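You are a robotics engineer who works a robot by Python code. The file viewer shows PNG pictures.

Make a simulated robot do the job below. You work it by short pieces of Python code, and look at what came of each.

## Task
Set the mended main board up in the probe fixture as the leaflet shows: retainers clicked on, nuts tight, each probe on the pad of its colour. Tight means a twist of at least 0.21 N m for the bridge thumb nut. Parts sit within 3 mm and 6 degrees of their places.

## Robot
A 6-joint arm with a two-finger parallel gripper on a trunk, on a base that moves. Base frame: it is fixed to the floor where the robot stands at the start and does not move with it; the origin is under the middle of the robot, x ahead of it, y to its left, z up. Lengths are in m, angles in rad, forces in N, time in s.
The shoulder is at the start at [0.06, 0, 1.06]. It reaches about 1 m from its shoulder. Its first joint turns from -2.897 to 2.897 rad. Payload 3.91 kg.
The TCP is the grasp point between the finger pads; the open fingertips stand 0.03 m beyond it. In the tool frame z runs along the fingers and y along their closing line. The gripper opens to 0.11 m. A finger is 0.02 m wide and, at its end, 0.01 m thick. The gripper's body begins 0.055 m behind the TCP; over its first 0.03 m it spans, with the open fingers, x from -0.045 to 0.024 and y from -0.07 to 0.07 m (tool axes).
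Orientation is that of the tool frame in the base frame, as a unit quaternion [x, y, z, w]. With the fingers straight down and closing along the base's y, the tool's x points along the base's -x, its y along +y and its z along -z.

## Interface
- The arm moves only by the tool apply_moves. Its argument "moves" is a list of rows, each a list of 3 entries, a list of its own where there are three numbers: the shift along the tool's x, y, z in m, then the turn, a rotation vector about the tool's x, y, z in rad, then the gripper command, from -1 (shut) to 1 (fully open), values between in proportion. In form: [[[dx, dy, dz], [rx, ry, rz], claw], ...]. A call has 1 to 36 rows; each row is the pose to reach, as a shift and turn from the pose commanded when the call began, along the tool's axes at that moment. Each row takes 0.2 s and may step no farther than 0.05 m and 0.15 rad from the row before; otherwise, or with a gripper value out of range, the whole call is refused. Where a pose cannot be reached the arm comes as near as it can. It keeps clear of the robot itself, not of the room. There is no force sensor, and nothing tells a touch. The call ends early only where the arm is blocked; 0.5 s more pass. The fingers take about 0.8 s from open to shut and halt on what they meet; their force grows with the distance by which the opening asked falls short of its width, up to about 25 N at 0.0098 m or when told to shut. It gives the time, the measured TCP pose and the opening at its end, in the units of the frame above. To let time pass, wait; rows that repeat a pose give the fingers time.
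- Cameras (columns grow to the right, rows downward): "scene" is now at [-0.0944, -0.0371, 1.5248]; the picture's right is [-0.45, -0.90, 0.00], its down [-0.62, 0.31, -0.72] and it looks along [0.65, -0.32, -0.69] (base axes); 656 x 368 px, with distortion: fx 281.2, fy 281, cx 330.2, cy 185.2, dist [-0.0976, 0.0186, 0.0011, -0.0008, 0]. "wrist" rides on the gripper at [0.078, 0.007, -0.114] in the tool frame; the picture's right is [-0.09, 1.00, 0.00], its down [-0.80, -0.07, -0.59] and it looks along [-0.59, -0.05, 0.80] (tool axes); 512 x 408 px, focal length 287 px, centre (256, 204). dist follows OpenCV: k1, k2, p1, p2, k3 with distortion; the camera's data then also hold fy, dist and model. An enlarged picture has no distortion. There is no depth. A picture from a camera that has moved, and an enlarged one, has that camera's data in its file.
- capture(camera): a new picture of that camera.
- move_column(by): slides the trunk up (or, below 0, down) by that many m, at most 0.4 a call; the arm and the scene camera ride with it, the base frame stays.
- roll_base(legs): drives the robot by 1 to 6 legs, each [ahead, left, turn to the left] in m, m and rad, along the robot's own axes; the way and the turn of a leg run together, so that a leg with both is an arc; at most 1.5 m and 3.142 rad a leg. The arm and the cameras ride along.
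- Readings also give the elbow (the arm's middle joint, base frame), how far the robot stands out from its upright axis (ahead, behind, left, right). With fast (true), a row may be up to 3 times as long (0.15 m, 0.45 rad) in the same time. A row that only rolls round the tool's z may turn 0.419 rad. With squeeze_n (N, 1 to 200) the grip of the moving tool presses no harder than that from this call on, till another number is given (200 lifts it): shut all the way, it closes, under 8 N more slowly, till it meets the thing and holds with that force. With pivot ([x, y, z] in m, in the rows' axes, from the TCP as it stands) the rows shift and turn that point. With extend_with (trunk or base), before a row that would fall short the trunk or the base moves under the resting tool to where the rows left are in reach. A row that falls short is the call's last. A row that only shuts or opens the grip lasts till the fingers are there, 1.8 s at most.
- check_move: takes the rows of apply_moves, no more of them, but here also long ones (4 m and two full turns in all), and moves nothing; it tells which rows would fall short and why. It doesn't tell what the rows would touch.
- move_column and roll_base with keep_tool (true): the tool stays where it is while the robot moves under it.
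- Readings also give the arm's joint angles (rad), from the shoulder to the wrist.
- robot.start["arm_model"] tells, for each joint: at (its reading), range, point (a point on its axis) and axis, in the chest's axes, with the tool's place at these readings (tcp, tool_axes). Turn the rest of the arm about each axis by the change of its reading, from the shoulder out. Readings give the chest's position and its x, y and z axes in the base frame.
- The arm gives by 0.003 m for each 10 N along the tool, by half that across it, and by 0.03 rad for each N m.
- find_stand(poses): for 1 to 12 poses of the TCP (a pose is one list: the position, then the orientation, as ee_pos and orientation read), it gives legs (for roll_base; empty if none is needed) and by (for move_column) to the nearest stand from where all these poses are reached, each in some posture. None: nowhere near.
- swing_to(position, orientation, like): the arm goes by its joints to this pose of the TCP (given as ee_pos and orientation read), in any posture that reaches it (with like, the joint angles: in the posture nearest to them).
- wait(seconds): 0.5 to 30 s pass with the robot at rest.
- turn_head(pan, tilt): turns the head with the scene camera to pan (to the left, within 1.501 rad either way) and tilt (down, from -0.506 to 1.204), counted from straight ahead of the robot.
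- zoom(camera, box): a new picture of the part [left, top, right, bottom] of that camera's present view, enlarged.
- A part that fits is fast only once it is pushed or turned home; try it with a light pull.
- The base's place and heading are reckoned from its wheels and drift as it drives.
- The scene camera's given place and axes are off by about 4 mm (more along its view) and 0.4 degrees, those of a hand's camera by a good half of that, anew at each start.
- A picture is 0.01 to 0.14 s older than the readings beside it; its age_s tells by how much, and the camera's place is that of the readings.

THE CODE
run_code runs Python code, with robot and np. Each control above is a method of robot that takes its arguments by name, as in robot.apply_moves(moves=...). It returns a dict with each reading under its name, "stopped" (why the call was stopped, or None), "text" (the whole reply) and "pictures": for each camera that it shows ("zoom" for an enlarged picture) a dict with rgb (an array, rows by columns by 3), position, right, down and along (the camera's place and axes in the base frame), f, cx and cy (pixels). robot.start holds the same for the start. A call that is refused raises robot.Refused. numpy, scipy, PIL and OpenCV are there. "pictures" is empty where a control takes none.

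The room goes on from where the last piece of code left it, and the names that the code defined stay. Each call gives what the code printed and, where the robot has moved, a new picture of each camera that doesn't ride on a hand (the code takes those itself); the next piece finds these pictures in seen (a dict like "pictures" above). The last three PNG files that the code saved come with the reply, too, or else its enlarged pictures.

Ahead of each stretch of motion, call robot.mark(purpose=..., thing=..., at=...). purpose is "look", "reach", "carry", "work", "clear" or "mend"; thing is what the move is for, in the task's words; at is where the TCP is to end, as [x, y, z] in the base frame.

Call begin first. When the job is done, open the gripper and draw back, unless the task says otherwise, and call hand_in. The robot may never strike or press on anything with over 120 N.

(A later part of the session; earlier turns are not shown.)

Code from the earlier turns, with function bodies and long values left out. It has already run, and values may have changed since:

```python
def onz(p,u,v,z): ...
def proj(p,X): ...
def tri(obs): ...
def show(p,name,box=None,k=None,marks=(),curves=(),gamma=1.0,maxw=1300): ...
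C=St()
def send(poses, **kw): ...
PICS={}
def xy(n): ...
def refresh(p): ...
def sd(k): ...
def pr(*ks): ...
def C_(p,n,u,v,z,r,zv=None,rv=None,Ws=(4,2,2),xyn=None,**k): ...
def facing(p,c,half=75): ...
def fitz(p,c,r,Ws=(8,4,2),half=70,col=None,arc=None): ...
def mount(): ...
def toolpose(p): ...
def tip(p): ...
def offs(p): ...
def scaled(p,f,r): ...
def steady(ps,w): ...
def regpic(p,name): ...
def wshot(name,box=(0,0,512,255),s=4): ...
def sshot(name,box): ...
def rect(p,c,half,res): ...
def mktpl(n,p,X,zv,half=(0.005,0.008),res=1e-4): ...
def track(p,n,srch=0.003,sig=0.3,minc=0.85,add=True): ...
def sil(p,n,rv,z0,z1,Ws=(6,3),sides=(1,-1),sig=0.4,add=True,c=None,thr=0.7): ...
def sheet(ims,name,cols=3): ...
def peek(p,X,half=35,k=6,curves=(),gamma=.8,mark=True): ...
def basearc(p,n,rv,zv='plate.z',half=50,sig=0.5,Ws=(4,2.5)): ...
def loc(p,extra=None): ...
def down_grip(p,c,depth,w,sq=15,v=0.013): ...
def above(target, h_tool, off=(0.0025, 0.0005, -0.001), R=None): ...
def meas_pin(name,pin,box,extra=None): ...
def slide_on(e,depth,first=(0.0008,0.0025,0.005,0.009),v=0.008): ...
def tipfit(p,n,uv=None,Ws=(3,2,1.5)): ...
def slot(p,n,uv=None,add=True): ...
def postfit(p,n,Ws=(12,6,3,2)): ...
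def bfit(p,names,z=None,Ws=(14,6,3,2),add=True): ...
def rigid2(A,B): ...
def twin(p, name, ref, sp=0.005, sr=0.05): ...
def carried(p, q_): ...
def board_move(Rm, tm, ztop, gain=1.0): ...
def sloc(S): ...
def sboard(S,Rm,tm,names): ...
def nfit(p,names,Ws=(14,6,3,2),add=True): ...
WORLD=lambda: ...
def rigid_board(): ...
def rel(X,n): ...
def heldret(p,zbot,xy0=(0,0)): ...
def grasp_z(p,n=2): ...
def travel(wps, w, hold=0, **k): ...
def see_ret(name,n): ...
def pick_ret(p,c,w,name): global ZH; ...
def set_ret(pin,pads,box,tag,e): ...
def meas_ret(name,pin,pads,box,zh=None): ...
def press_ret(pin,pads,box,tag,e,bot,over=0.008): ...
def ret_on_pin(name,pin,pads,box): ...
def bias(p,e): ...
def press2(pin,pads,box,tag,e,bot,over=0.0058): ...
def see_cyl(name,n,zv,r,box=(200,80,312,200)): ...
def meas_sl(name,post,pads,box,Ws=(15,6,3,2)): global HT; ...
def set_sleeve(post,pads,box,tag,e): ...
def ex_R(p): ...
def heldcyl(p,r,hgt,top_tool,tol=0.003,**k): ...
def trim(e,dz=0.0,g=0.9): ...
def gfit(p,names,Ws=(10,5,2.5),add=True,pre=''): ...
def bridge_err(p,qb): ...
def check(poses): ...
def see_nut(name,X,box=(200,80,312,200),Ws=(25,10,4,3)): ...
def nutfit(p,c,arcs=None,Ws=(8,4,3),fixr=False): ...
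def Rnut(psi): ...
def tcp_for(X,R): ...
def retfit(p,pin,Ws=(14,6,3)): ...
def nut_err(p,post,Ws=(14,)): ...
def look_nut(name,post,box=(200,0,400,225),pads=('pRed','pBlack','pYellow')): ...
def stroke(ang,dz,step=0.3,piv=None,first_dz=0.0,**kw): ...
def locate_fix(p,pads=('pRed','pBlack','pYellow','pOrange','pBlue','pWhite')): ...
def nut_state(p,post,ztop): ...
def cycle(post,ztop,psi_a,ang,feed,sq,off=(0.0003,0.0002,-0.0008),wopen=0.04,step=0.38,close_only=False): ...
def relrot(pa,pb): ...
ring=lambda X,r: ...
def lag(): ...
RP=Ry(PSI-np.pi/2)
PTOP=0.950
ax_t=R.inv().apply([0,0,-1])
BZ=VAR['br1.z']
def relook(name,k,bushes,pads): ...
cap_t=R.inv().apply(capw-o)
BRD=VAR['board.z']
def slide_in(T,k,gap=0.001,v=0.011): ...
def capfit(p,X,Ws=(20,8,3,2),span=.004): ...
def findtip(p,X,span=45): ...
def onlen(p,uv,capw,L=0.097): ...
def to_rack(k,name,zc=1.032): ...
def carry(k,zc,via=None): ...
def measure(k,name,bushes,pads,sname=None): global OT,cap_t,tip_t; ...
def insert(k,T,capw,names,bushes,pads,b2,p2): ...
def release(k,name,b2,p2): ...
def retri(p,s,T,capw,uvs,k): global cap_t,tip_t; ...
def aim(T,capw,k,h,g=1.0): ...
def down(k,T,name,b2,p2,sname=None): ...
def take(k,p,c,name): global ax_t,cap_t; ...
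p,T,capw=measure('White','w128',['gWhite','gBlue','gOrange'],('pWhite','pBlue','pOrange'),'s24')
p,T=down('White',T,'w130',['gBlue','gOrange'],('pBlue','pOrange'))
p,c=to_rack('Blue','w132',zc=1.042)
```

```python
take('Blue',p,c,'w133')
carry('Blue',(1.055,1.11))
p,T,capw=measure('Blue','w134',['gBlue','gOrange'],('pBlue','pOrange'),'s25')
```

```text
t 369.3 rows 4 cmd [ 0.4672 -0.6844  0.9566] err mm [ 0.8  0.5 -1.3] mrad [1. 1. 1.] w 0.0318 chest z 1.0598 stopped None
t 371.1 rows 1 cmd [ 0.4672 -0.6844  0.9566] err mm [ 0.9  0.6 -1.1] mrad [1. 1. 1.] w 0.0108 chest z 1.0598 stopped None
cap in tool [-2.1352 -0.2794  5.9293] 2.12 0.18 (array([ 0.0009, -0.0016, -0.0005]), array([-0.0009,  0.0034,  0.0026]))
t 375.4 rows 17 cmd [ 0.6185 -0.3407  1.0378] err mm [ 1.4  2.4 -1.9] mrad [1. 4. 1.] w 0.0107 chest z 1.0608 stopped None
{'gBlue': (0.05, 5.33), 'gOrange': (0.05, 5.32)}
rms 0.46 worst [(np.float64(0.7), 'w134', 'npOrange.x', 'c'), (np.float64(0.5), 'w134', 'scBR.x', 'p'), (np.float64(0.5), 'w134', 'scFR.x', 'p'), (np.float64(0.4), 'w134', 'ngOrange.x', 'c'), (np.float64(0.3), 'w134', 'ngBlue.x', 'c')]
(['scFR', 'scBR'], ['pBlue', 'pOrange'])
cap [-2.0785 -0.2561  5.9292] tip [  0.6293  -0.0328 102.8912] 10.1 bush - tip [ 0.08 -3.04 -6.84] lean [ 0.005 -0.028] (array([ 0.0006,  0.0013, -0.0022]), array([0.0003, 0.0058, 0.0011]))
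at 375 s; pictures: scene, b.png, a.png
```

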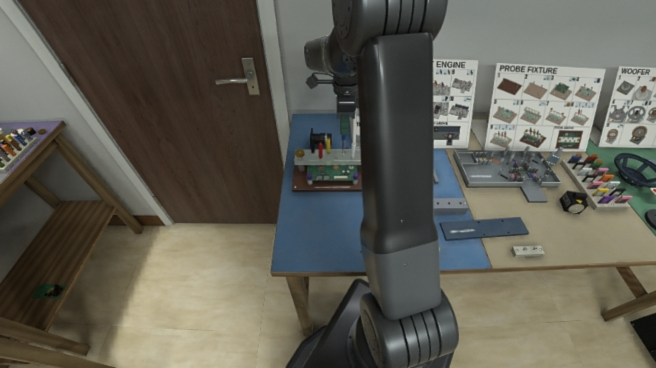

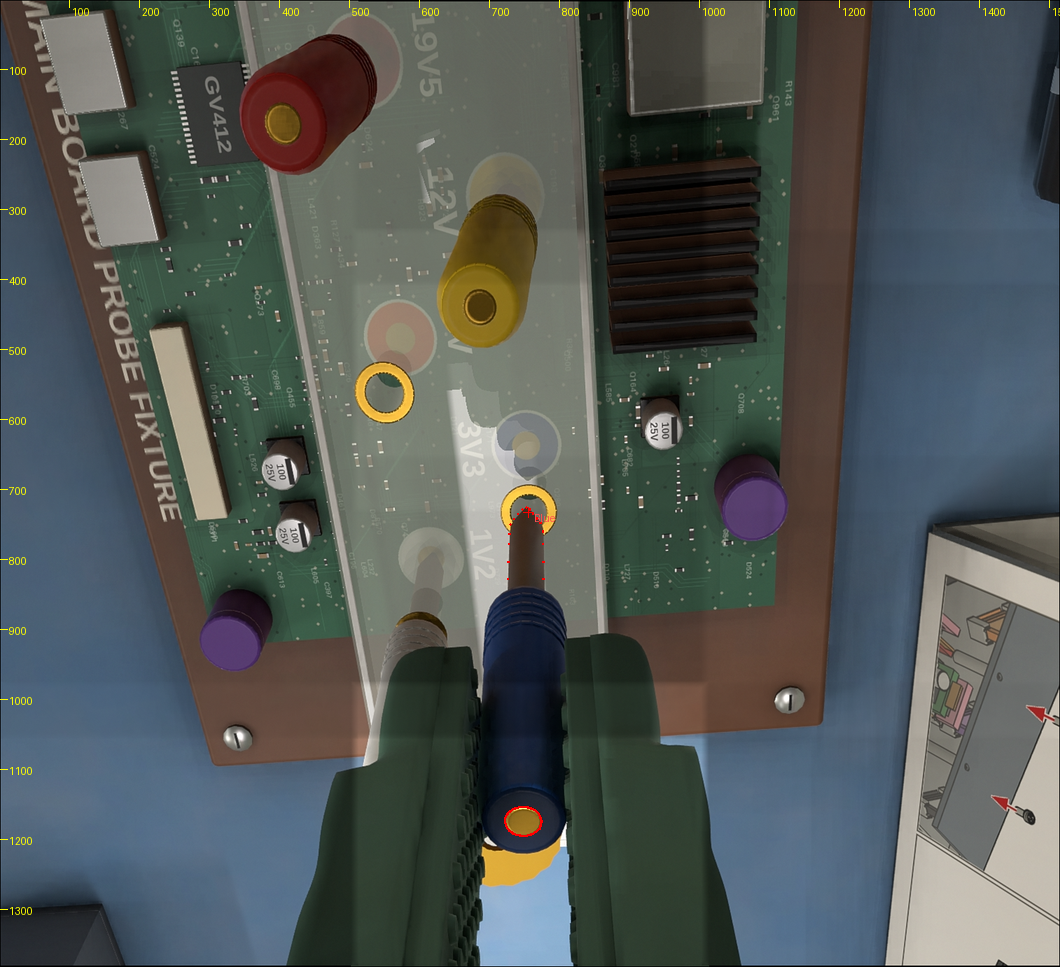

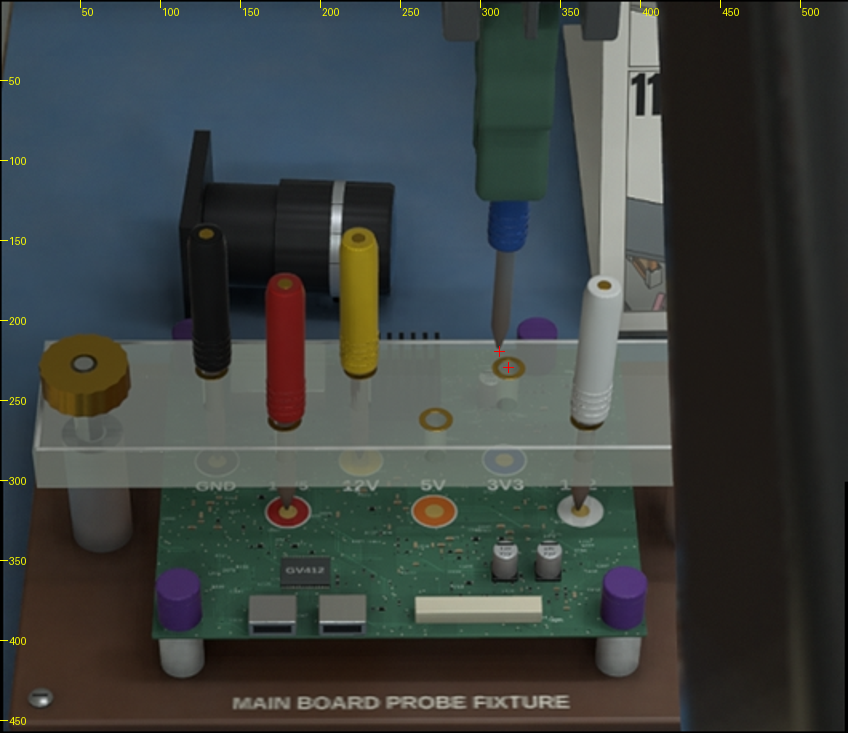

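```python
aim(T,capw,'Blue',0.002)
p,T=relook('w135','Blue',['gBlue','gOrange'],('pBlue','pOrange'))
p,T=down('Blue',T,'w136',['gOrange'],('pOrange',))
```

```text
t 376.2 rows 2 cmd [ 0.618  -0.3408  1.033 ] err mm [1.1 1.3 0.1] mrad [-4.  3.  2.] w 0.0107 chest z 1.0608 stopped None
rms 0.5 worst [(np.float64(0.6), 'w135', 'scBR.x', 'p'), (np.float64(0.6), 'w135', 'npOrange.x', 'c'), (np.float64(0.5), 'w135', 'scFR.x', 'p'), (np.float64(0.4), 'w135', 'ngOrange.x', 'c'), (np.float64(0.4), 'w135', 'ngBlue.x', 'c')]
bush - tip [-0.93  1.65 -3.45] lean [-0.004  0.004] (array([ 0.0012, -0.    , -0.0008]), array([-0.004 ,  0.002 ,  0.0015]))
t 377.9 rows 6 cmd [ 0.6172 -0.3393  0.9895] err mm [ 0.7  0.8 -1.1] mrad [-4. -0.  3.] w 0.0107 chest z 1.0608 stopped None
{'gOrange': (0.07, 5.36)}
rms 0.54 worst [(np.float64(0.8), 'w136', 'npOrange.x', 'c'), (np.float64(0.5), 'w136', 'scBR.x', 'p'), (np.float64(0.5), 'w136', 'scFR.x', 'p'), (np.float64(0.1), 'w136', 'ngOrange.x', 'c')]
(['scFR', 'scBR'], ['pOrange'])
cap in tool [-1.896  -0.2181  5.9235] pad - tip [-0.4865 -0.1786 -0.0697] bush - tip [ 0.3937 -0.0492] (array([ 0.0006,  0.0002, -0.0011]), array([-0.0036,  0.0009,  0.0011]))
at 378 s; pictures: scene, a.png, b.png
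```

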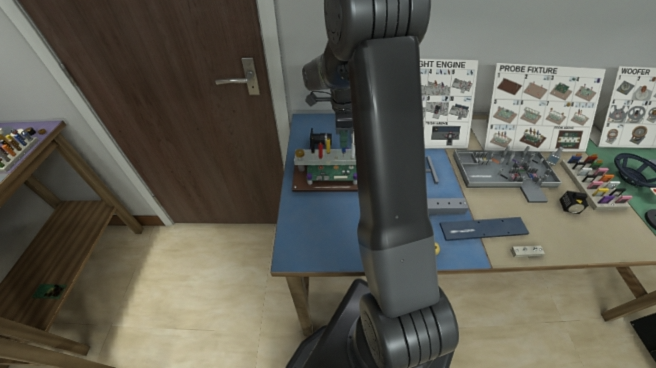

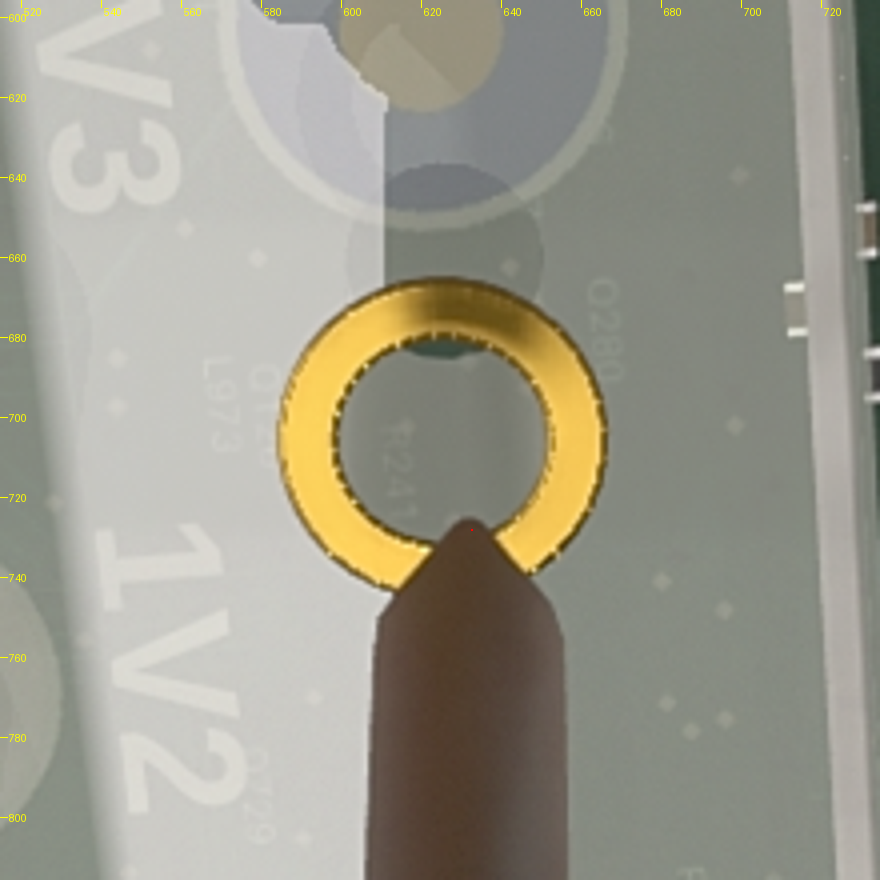

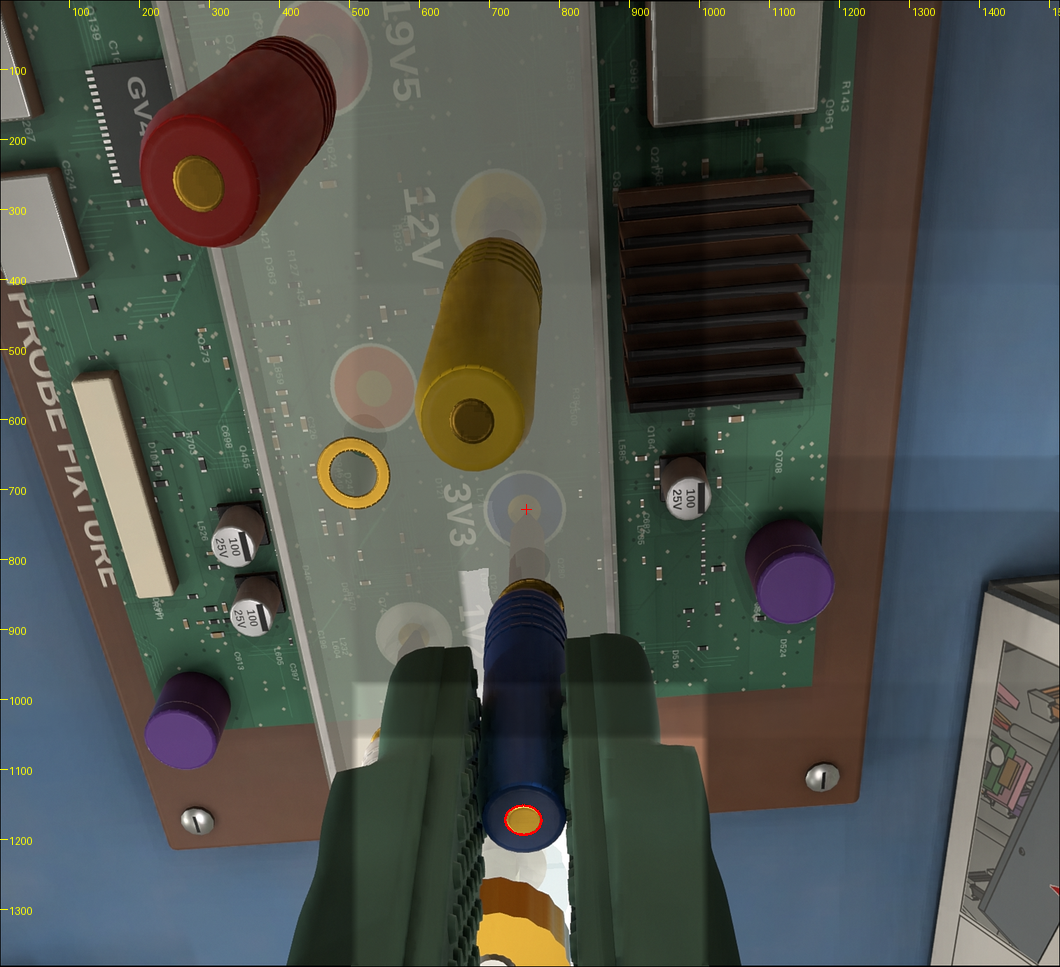

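```python
release('Blue','w137',['gOrange'],('pOrange',))
p,c=to_rack('Orange','w138',zc=1.044)
for k in ['Yellow','Red']:
    f=capfit(PICS['w134'],np.r_[xy('ng'+k),BRD+0.097],span=.005); print(k,'cap from bush',np.round((f['c'][:2]-xy('ng'+k))*1e3,2),'from pad',np.round((f['c'][:2]-xy('np'+k))*1e3,2),round(f['r']*1e3,2),round(f['res'],2))
```

```text
t 378.6 rows 1 cmd [ 0.6172 -0.3393  0.9895] err mm [ 0.7  1.5 -0.4] mrad [-4.  3.  2.] w 0.0314 chest z 1.0608 stopped None
rms 0.54 worst [(np.float64(0.8), 'w137', 'npOrange.x', 'c'), (np.float64(0.6), 'w137', 'scFR.x', 'p'), (np.float64(0.4), 'w137', 'scBR.x', 'p'), (np.float64(0.3), 'w137', 'ngOrange.x', 'c')]
Blue cap from bush [-0.77  3.02] from pad [0.11 3.15] 2.03 0.33 from fingers [-0.4  0.7 24. ]
t 381.3 rows 11 cmd [ 0.4599 -0.5508  0.994 ] err mm [-0.2  1.7 -0.8] mrad [-3. -0.  1.] w 0.0314 chest z 1.0596 stopped None
Orange cap [ 0.4603 -0.5447  0.9505] 2.01 0.11 from tip [  0.16   5.94 -12.77] (array([ 0.0003,  0.0002, -0.0007]), array([-0.0034,  0.0013,  0.0021]))
Yellow cap from bush [-1.51  0.53] from pad [-0.52  0.63] 1.89 0.35
Red cap from bush [ 1.18 -1.34] from pad [ 2.27 -1.2 ] 1.91 0.11
at 381 s; pictures: scene, a.png, b.png
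```

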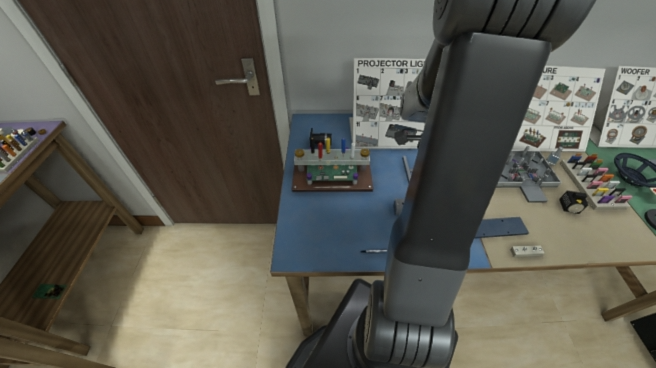

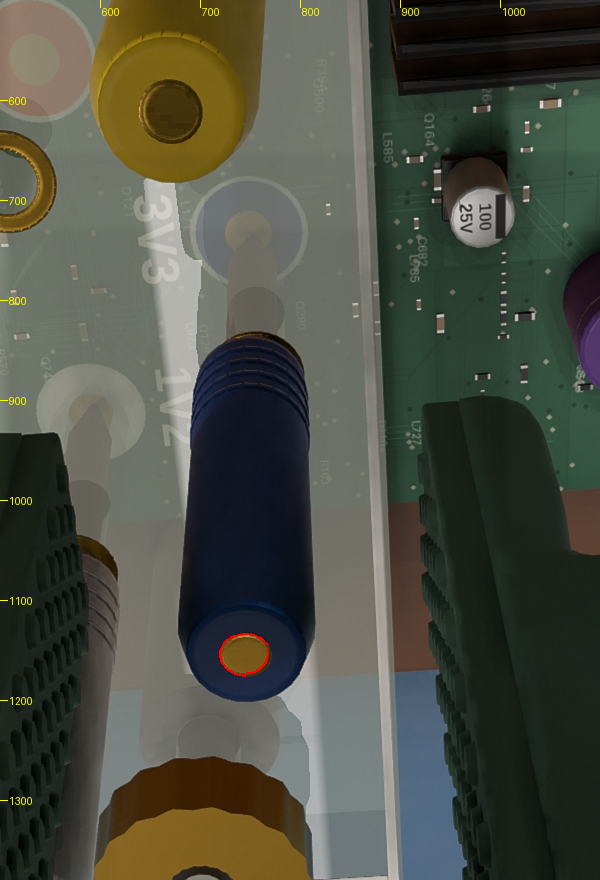

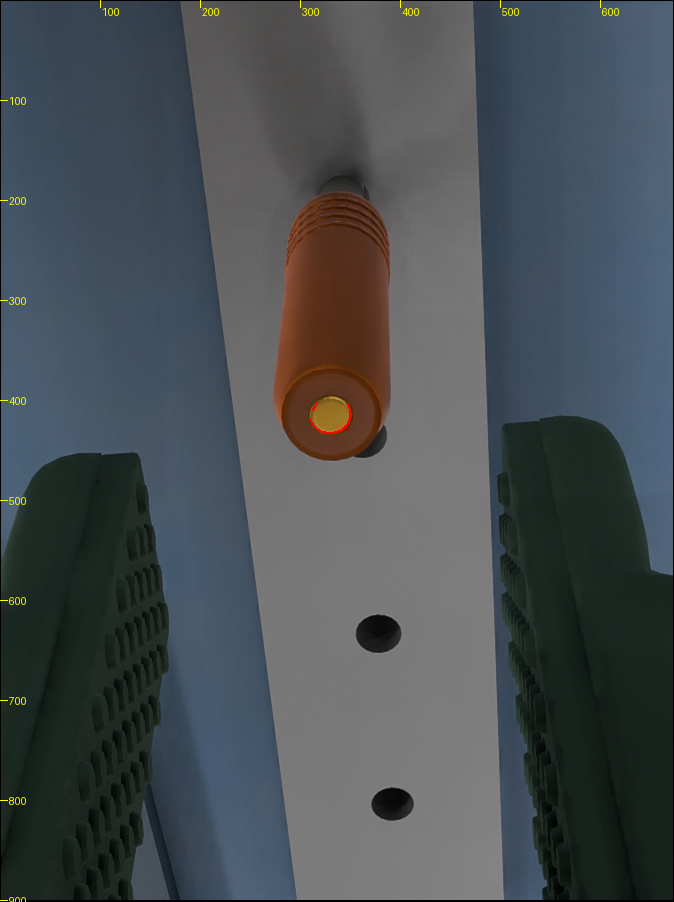

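```python
take('Orange',p,c+[0,0.0003,0],'w139')
ax_t=ax_t+np.array([-0.02,0,0]); ax_t/=np.linalg.norm(ax_t)
carry('Orange',(1.056,1.054),via=(0.555,-0.352,1.056))
p,T,capw=measure('Orange','w140',['gOrange'],('pOrange',),'s26')
```

```text
t 382.5 rows 4 cmd [ 0.4601 -0.5445  0.9567] err mm [-0.7  2.6 -1.7] mrad [-3. -0.  1.] w 0.0314 chest z 1.0596 stopped None
t 384.2 rows 1 cmd [ 0.4601 -0.5445  0.9567] err mm [-0.7  1.7 -0. ] mrad [-3. -0.  1.] w 0.0111 chest z 1.0596 stopped None
cap in tool [-1.3649 -0.3529  6.4173] 2.03 0.22 (array([-0.0002, -0.0003, -0.0001]), array([-0.0042,  0.0016,  0.0026]))
t 387.3 rows 13 cmd [ 0.5936 -0.3169  1.0383] err mm [-0.1  4.5 -1.8] mrad [-3.  3.  1.] w 0.011 chest z 1.059 stopped None
{'gOrange': (0.05, 5.35)}
rms 0.51 worst [(np.float64(0.6), 'w140', 'npOrange.x', 'c'), (np.float64(0.6), 'w140', 'scBR.x', 'p'), (np.float64(0.3), 'w140', 'ngOrange.x', 'c')]
(['scBR'], ['pOrange'])
cap [-1.2181 -0.2319  6.4162] tip [ -4.2681   0.0314 103.3678] 11.9 bush - tip [ 0.91 -0.15 -7.88] lean [-0.     0.036] (array([-0.0009,  0.0028, -0.0012]), array([-0.0044,  0.0041,  0.0004]))
at 387 s; pictures: scene, b.png, a.png
```

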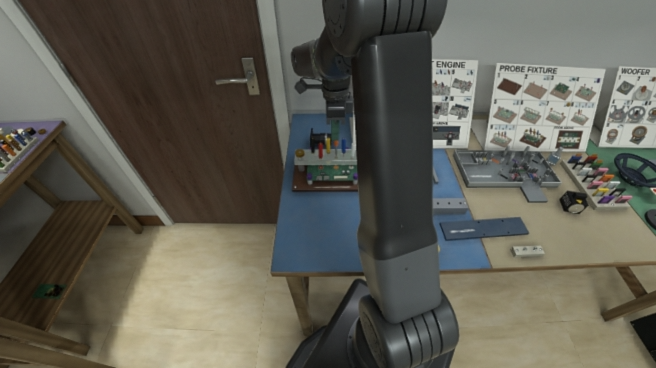

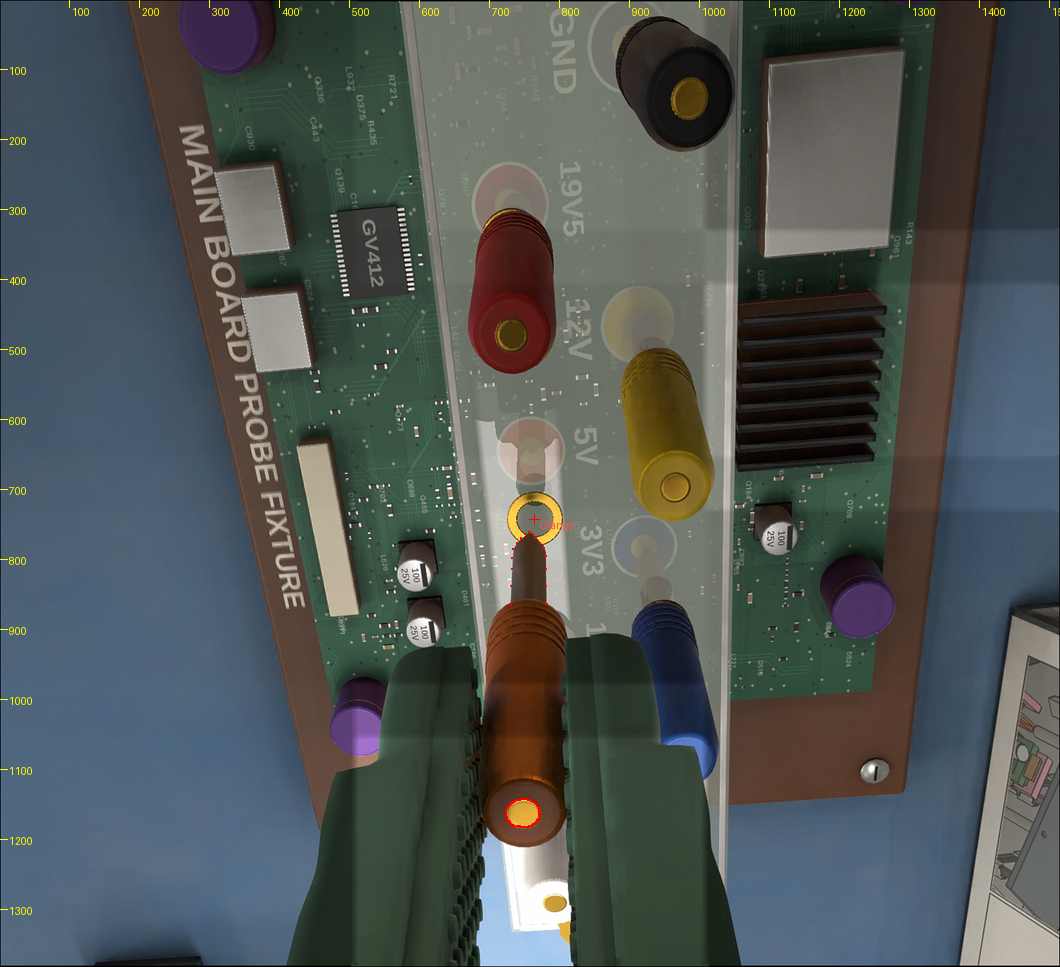

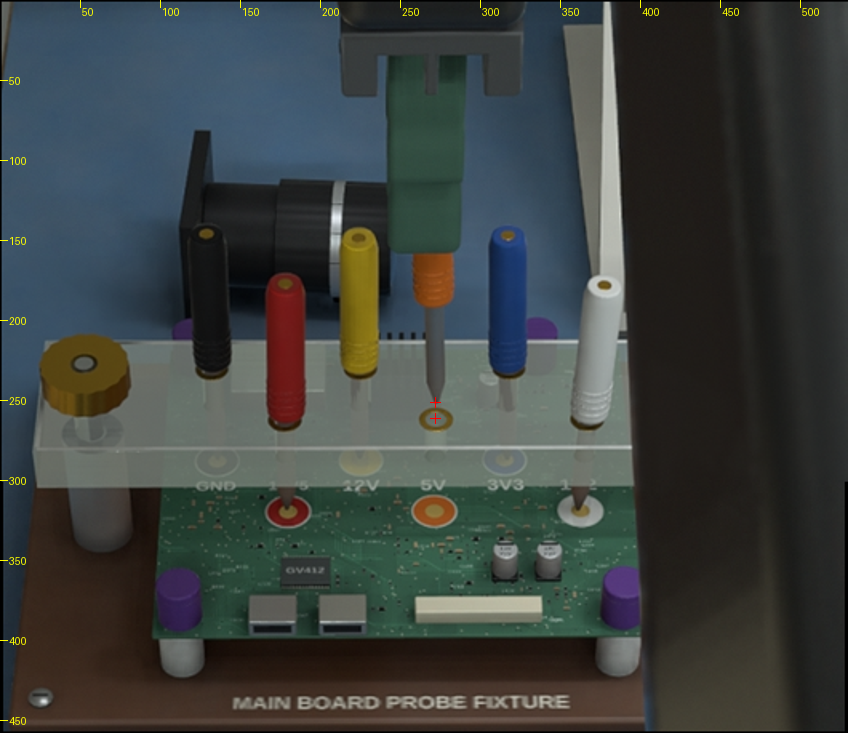

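```python
s=PICS['s26']; show(s,'c.png',box=(240,200,310,280),k=8,marks=[proj(s,T),proj(s,[*xy('ngOrange'),BZ])])
aim(T,capw,'Orange',0.0025)
p,T=relook('w141','Orange',['gOrange'],('pOrange',))
o,R=toolpose(p)
for k in ['Yellow','Blue']:
    f=capfit(PICS['w140'],np.r_[xy('ng'+k),BRD+0.097],span=.005) if k=='Yellow' else None
    cw=f['c'] if f else np.r_[xy('ngBlue')+[-0.0008,0.003],BRD+0.097]
    print(k,'cap in tool when down',np.round(R.inv().apply(cw-(o+np.r_[xy('ngOrange'),BRD]-T))*1e3,1))
```

```text
t 388.3 rows 2 cmd [ 0.5946 -0.3208  1.033 ] err mm [-1.   2.8 -0.6] mrad [ 3. -1.  3.] w 0.011 chest z 1.059 stopped None
rms 0.56 worst [(np.float64(0.9), 'w141', 'npOrange.x', 'c'), (np.float64(0.4), 'w141', 'ngOrange.x', 'c'), (np.float64(0.3), 'w141', 'scBR.x', 'p')]
bush - tip [-1.14  0.96 -2.25] lean [-0.005 -0.005] (array([-0.0001,  0.0015, -0.0014]), array([ 0.0011, -0.001 ,  0.0012]))
Yellow cap in tool when down [24.  22.5  7.4]
Blue cap in tool when down [-21.7  23.5   5.7]
at 388 s; pictures: scene, c.png, a.png
```

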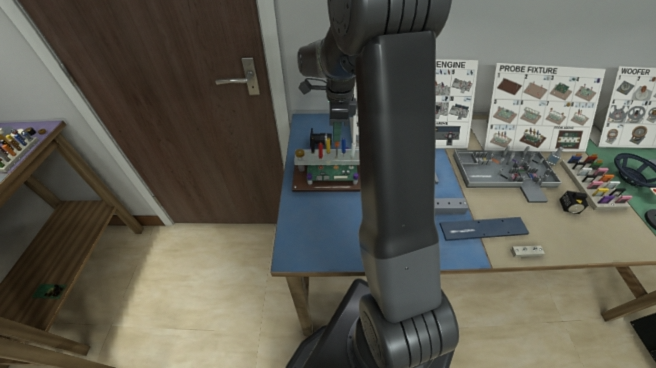

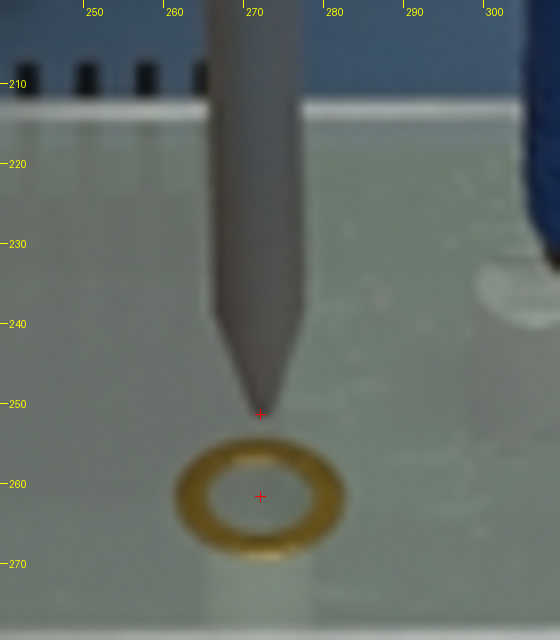

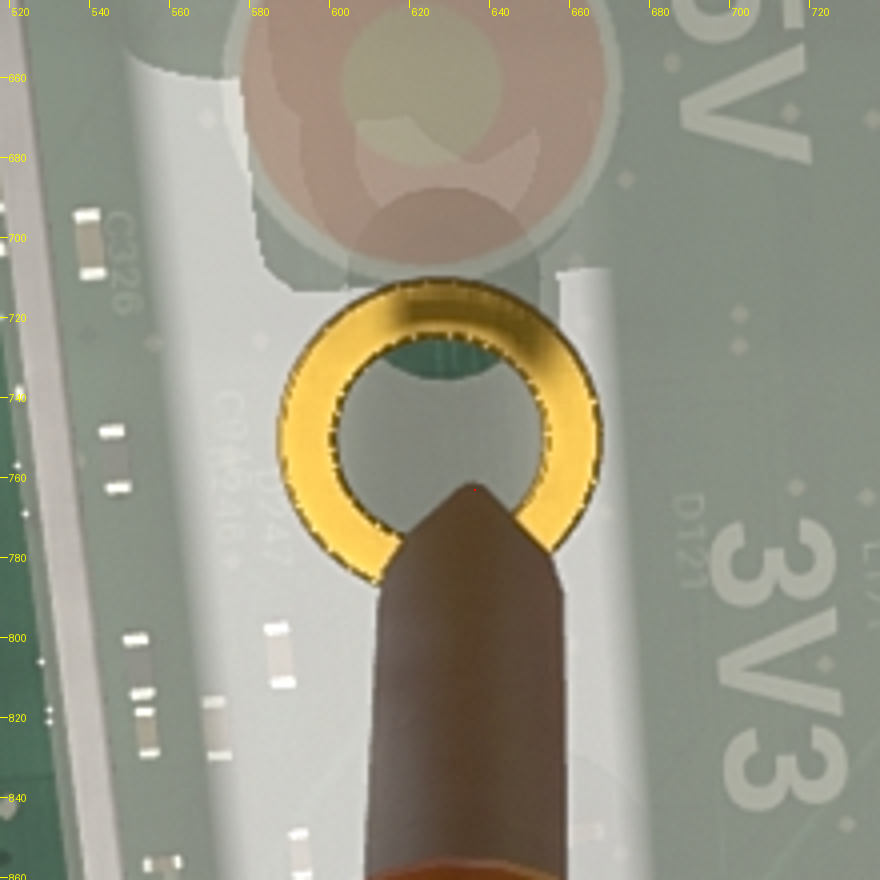

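```python
p,T=down('Orange',T,'w142',[],('pYellow','pBlue'),'s27')
```

```text
t 389.8 rows 6 cmd [ 0.5935 -0.3199  0.9908] err mm [ 1.5  2.7 -2.1] mrad [1. 4. 1.] w 0.011 chest z 1.059 stopped None
{}
rms 0.19 worst [(np.float64(0.3), 'w142', 'npYellow.x', 'c'), (np.float64(0.2), 'w142', 'scBR.x', 'p'), (np.float64(0.1), 'w142', 'npBlue.x', 'c')]
(['scBR'], ['pYellow', 'pBlue'])
cap in tool [-1.2152 -0.3209  6.4163] pad - tip [-1.7818  0.0344 -0.3744] bush - tip [-0.7699  0.1726] (array([ 0.0008,  0.0013, -0.0014]), array([0.0016, 0.0023, 0.0008]))
at 390 s; pictures: scene, b.png, a.png
```

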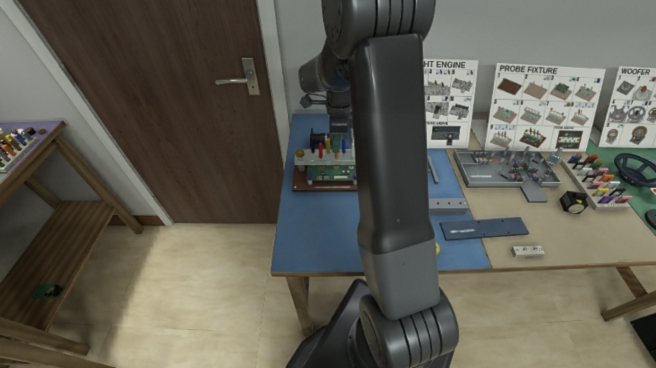

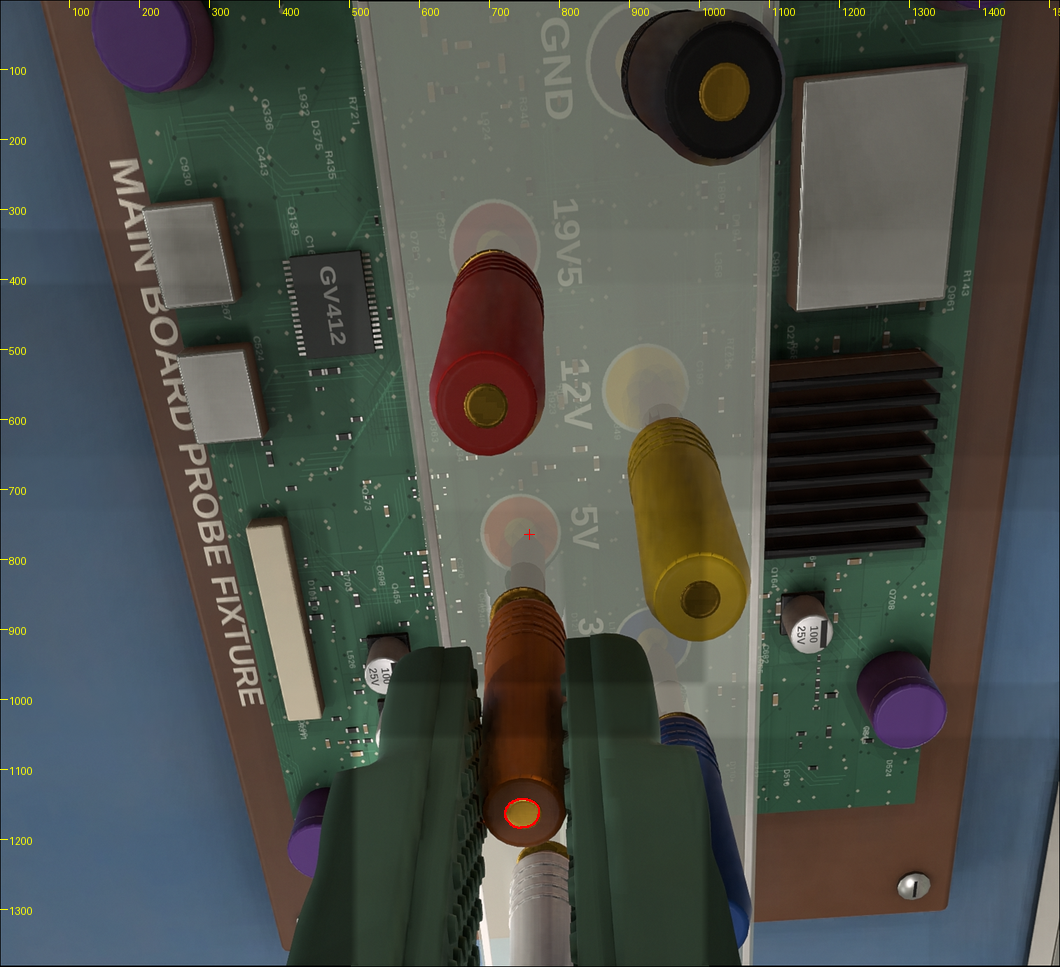

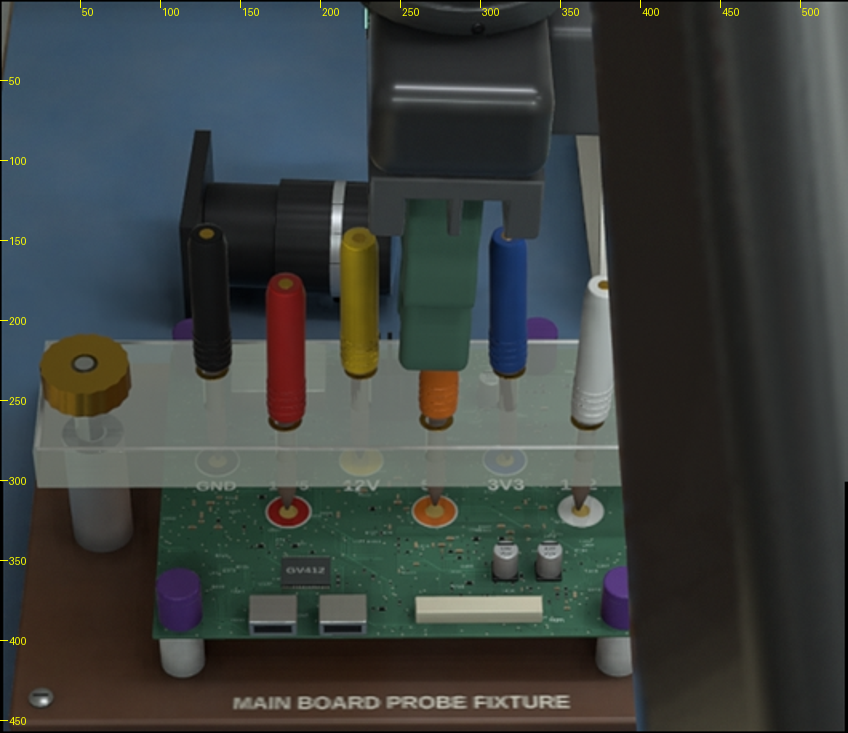

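```python
send([(C.p+[-0.0011,0.0,-0.0008],C.R,0.0)])
p=release('Orange','w143',[],('pYellow','pBlue'))
s=sshot('s28',(295,115,375,190)); show(s,'b.png',k=1.6)
```

```text
t 390.3 rows 1 cmd [ 0.5924 -0.3199  0.99  ] err mm [-0.2  2.8 -1. ] mrad [ 4. -2.  2.] w 0.011 chest z 1.059 stopped None
t 391.0 rows 1 cmd [ 0.5924 -0.3199  0.99  ] err mm [ 1.1  2.2 -0.6] mrad [-2.  3.  4.] w 0.0317 chest z 1.059 stopped None
rms 1.0 worst [(np.float64(1.5), 'w143', 'npBlue.x', 'c'), (np.float64(0.9), 'w143', 'scBR.x', 'p'), (np.float64(0.3), 'w143', 'npYellow.x', 'c')]
Orange cap from bush [-1.56  0.46] from pad [-0.55  0.59] 2.01 0.23 from fingers [-0.5  0.2 23.6]
at 391 s; pictures: scene, a.png, b.png
```

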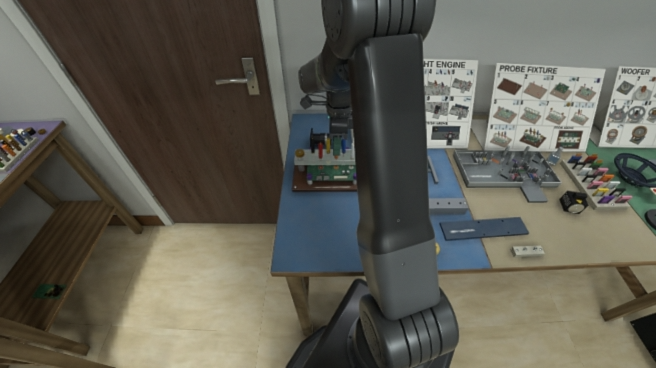

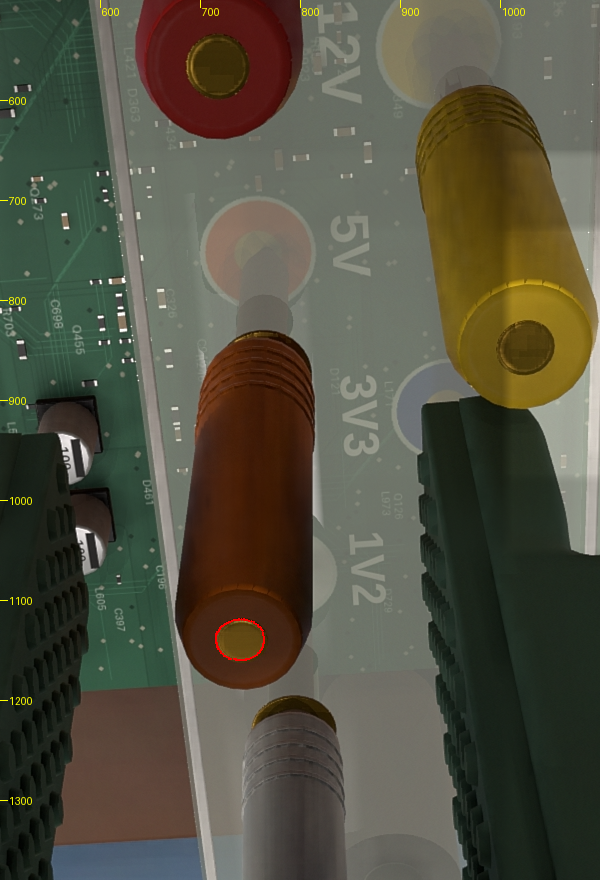

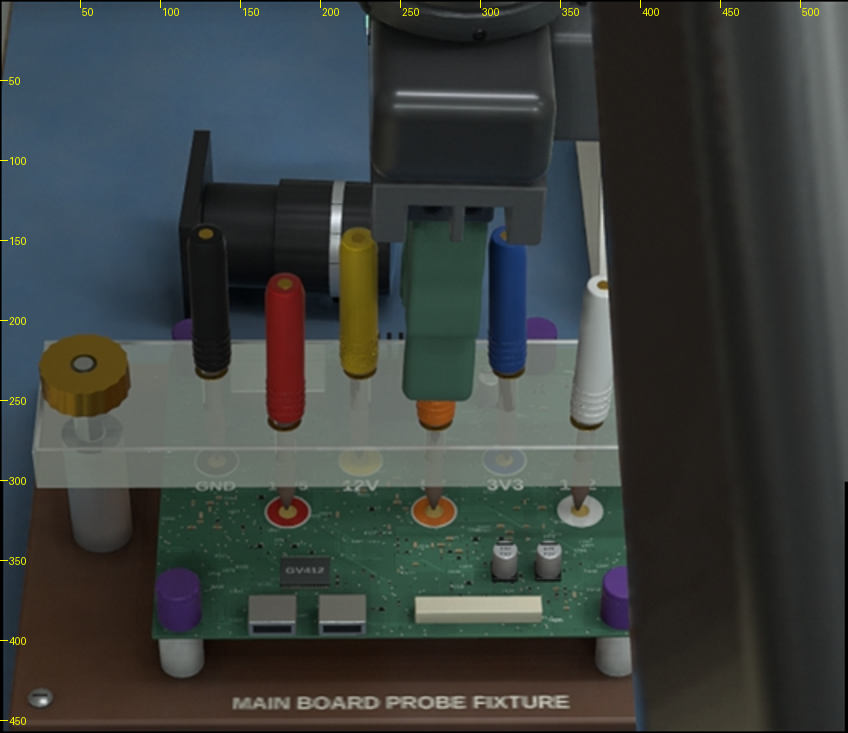

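```python
end=np.array([0.50,-0.385,1.13])
robot.mark(purpose='clear',thing='probe fixture',at=[float(x) for x in end])
travel([(np.r_[C.p[:2],1.065],C.R),(end,RP)],0.11,hold=3,blend=0.025)
s=sshot('s29',(288,120,380,198)); show(s,'a.png',k=2.2)
L=sshot('s30',(480,55,615,160)); show(L,'b.png',k=1.7)
```

```text
t 393.0 rows 7 cmd [ 0.5   -0.385  1.13 ] err mm [4.4 0.  0.4] mrad [1. 1. 1.] w 0.1099 chest z 1.059 stopped None
at 393 s; pictures: scene, a.png, b.png
```

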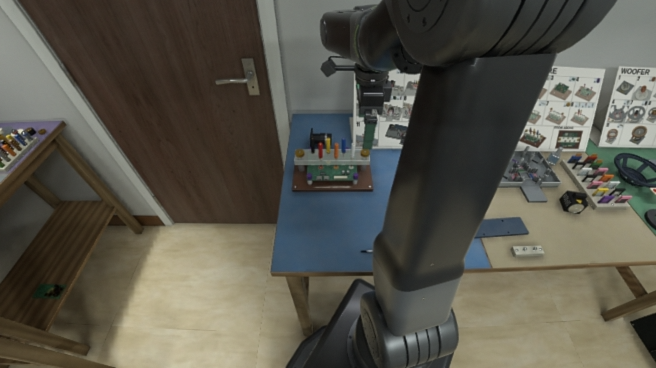

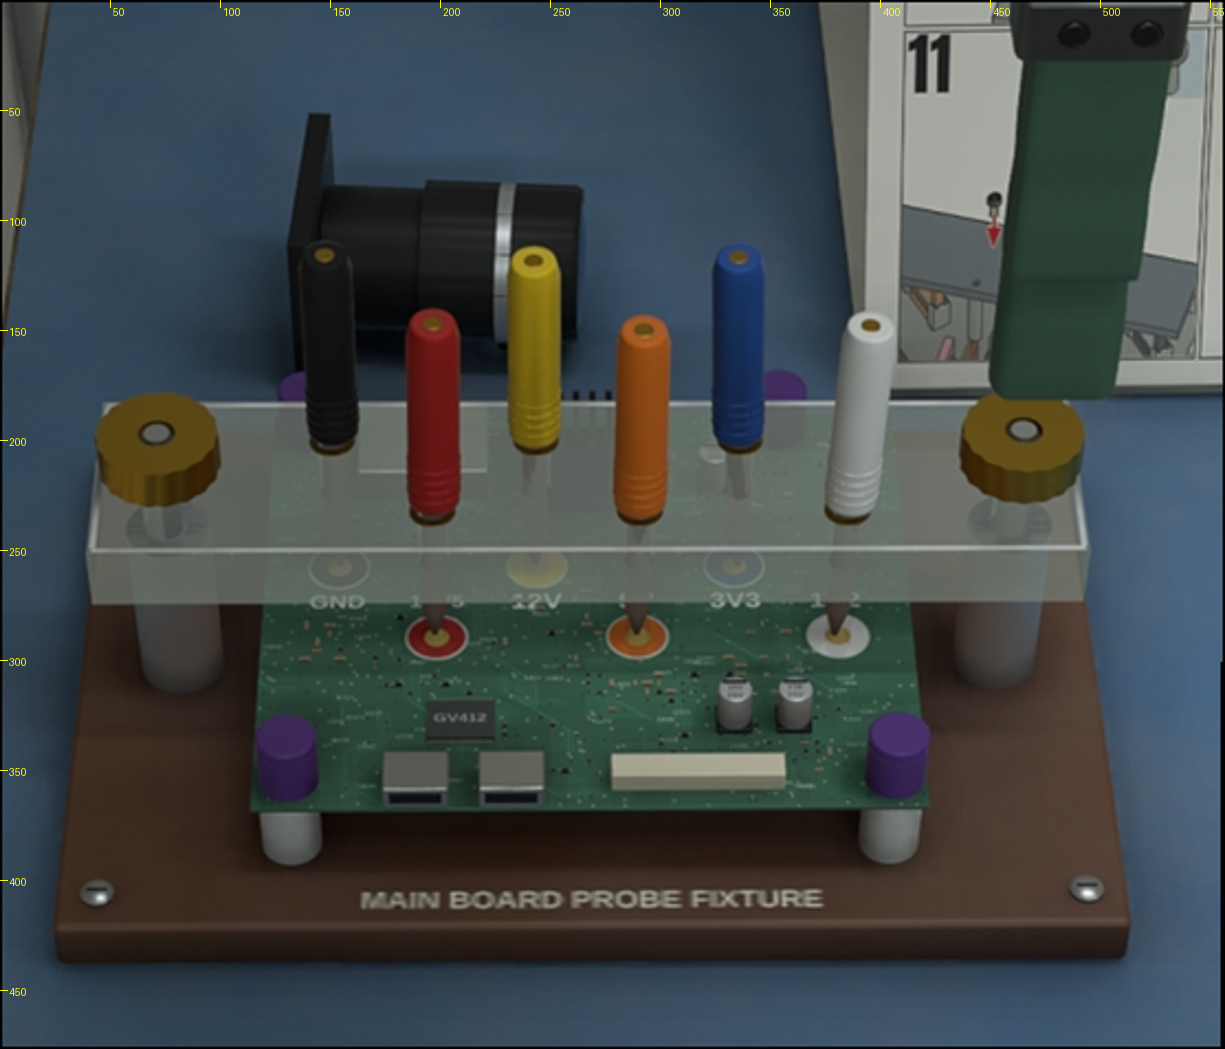

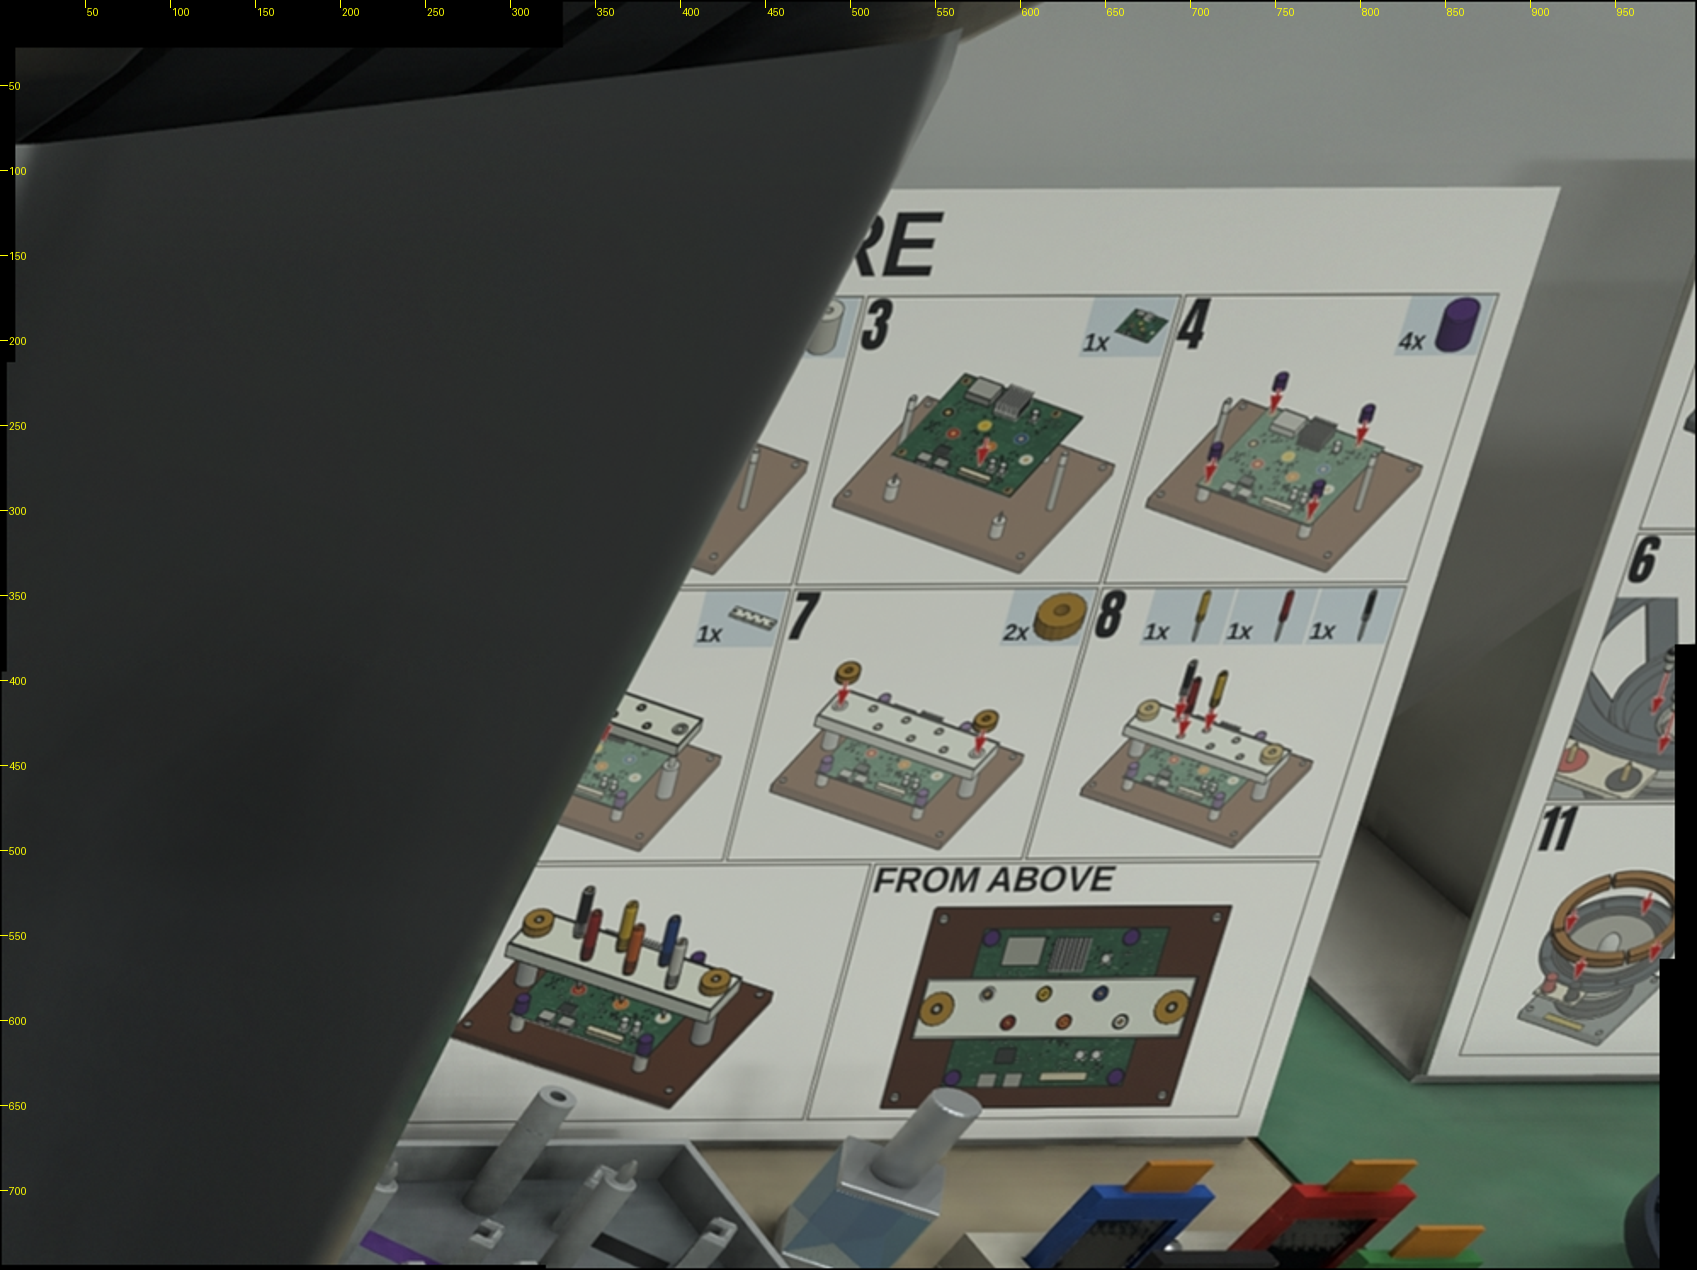

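```python
p=wshot('w144',box=(256,0,512,204),s=6); print(locate_fix(p,pads=('pRed','pOrange','pWhite')))
print(nfit(s,('pRed','pOrange','pWhite'),Ws=(8,4,2.5)),slot(s,'scFL'),slot(s,'scFR')); loc(s)
uvS={'Black':(147.3,115.5),'Red':(196.5,147),'Yellow':(242,118),'Orange':(292.5,149.5),'Blue':(335.3,116.5),'White':(395.7,147.5)}
cur=[]
for k,uv in uvS.items():
    X=np.r_[xy('ng'+k),BRD+0.097]; f=capfit(p,X,span=.004)
    if f is None: 
        f=capfit(PICS['w140'],X,span=.004); pp=PICS['w140']
    else: cur.append(f['E']); pp=p
    Xc,rs=tri([(pp,*f['uv']),(s,*uv)]); print(k,pp['name'],'top above board mm',round((Xc[2]-BRD)*1e3,1),'from pad',np.round((Xc[:2]-xy('np'+k))*1e3,1),'from bush',np.round((Xc[:2]-xy('ng'+k))*1e3,1),'miss',np.round(rs[0]*1e3,2))
show(p,'a.png',k=0.85,curves=cur)
st=robot.start['pictures']['scene']['rgb']; print(st.shape)
```

```text
rms 0.58 worst [(np.float64(0.7), 'w144', 'scFR.x', 'p'), (np.float64(0.7), 'w144', 'scBR.x', 'p'), (np.float64(0.3), 'w144', 'npWhite.x', 'c')]
(['scFR', 'scBR'], ['pWhite'])
{'pRed': (0.11, 7.76), 'pOrange': (0.09, 7.62), 'pWhite': (0.03, 7.49)} ('scFL', array([ 43.1464, 403.8717]), 0.85) ('scFR', array([493.7068, 401.7606]), 0.87)
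rms 0.51 worst [(np.float64(1.0), 's29', 'npRed.x', 'c'), (np.float64(0.5), 's29', 'npWhite.x', 'c'), (np.float64(0.2), 's29', 'npOrange.x', 'c'), (np.float64(0.1), 's29', 'scFR.x', 'p'), (np.float64(0.0), 's29', 'scFL.x', 'p')]
Black w140 top above board mm 95.7 from pad [ 1.6 -0.9] from bush [ 0.4 -0.8] miss 0.12
Red w140 top above board mm 95.6 from pad [ 2.  -1.4] from bush [ 0.9 -1.5] miss 0.07
Yellow w140 top above board mm 95.9 from pad [-0.8  0.4] from bush [-1.8  0.3] miss 0.05
Orange w144 top above board mm 96.1 from pad [-0.6  0.1] from bush [-1.6 -0.1] miss 0.06
Blue w144 top above board mm 95.7 from pad [0.2 2.4] from bush [-0.7  2.3] miss 0.03
White w144 top above board mm 96.1 from pad [ 0.6 -1.8] from bush [-0.3 -1.9] miss 0.0
(368, 656, 3)
at 393 s; pictures: a.png
```

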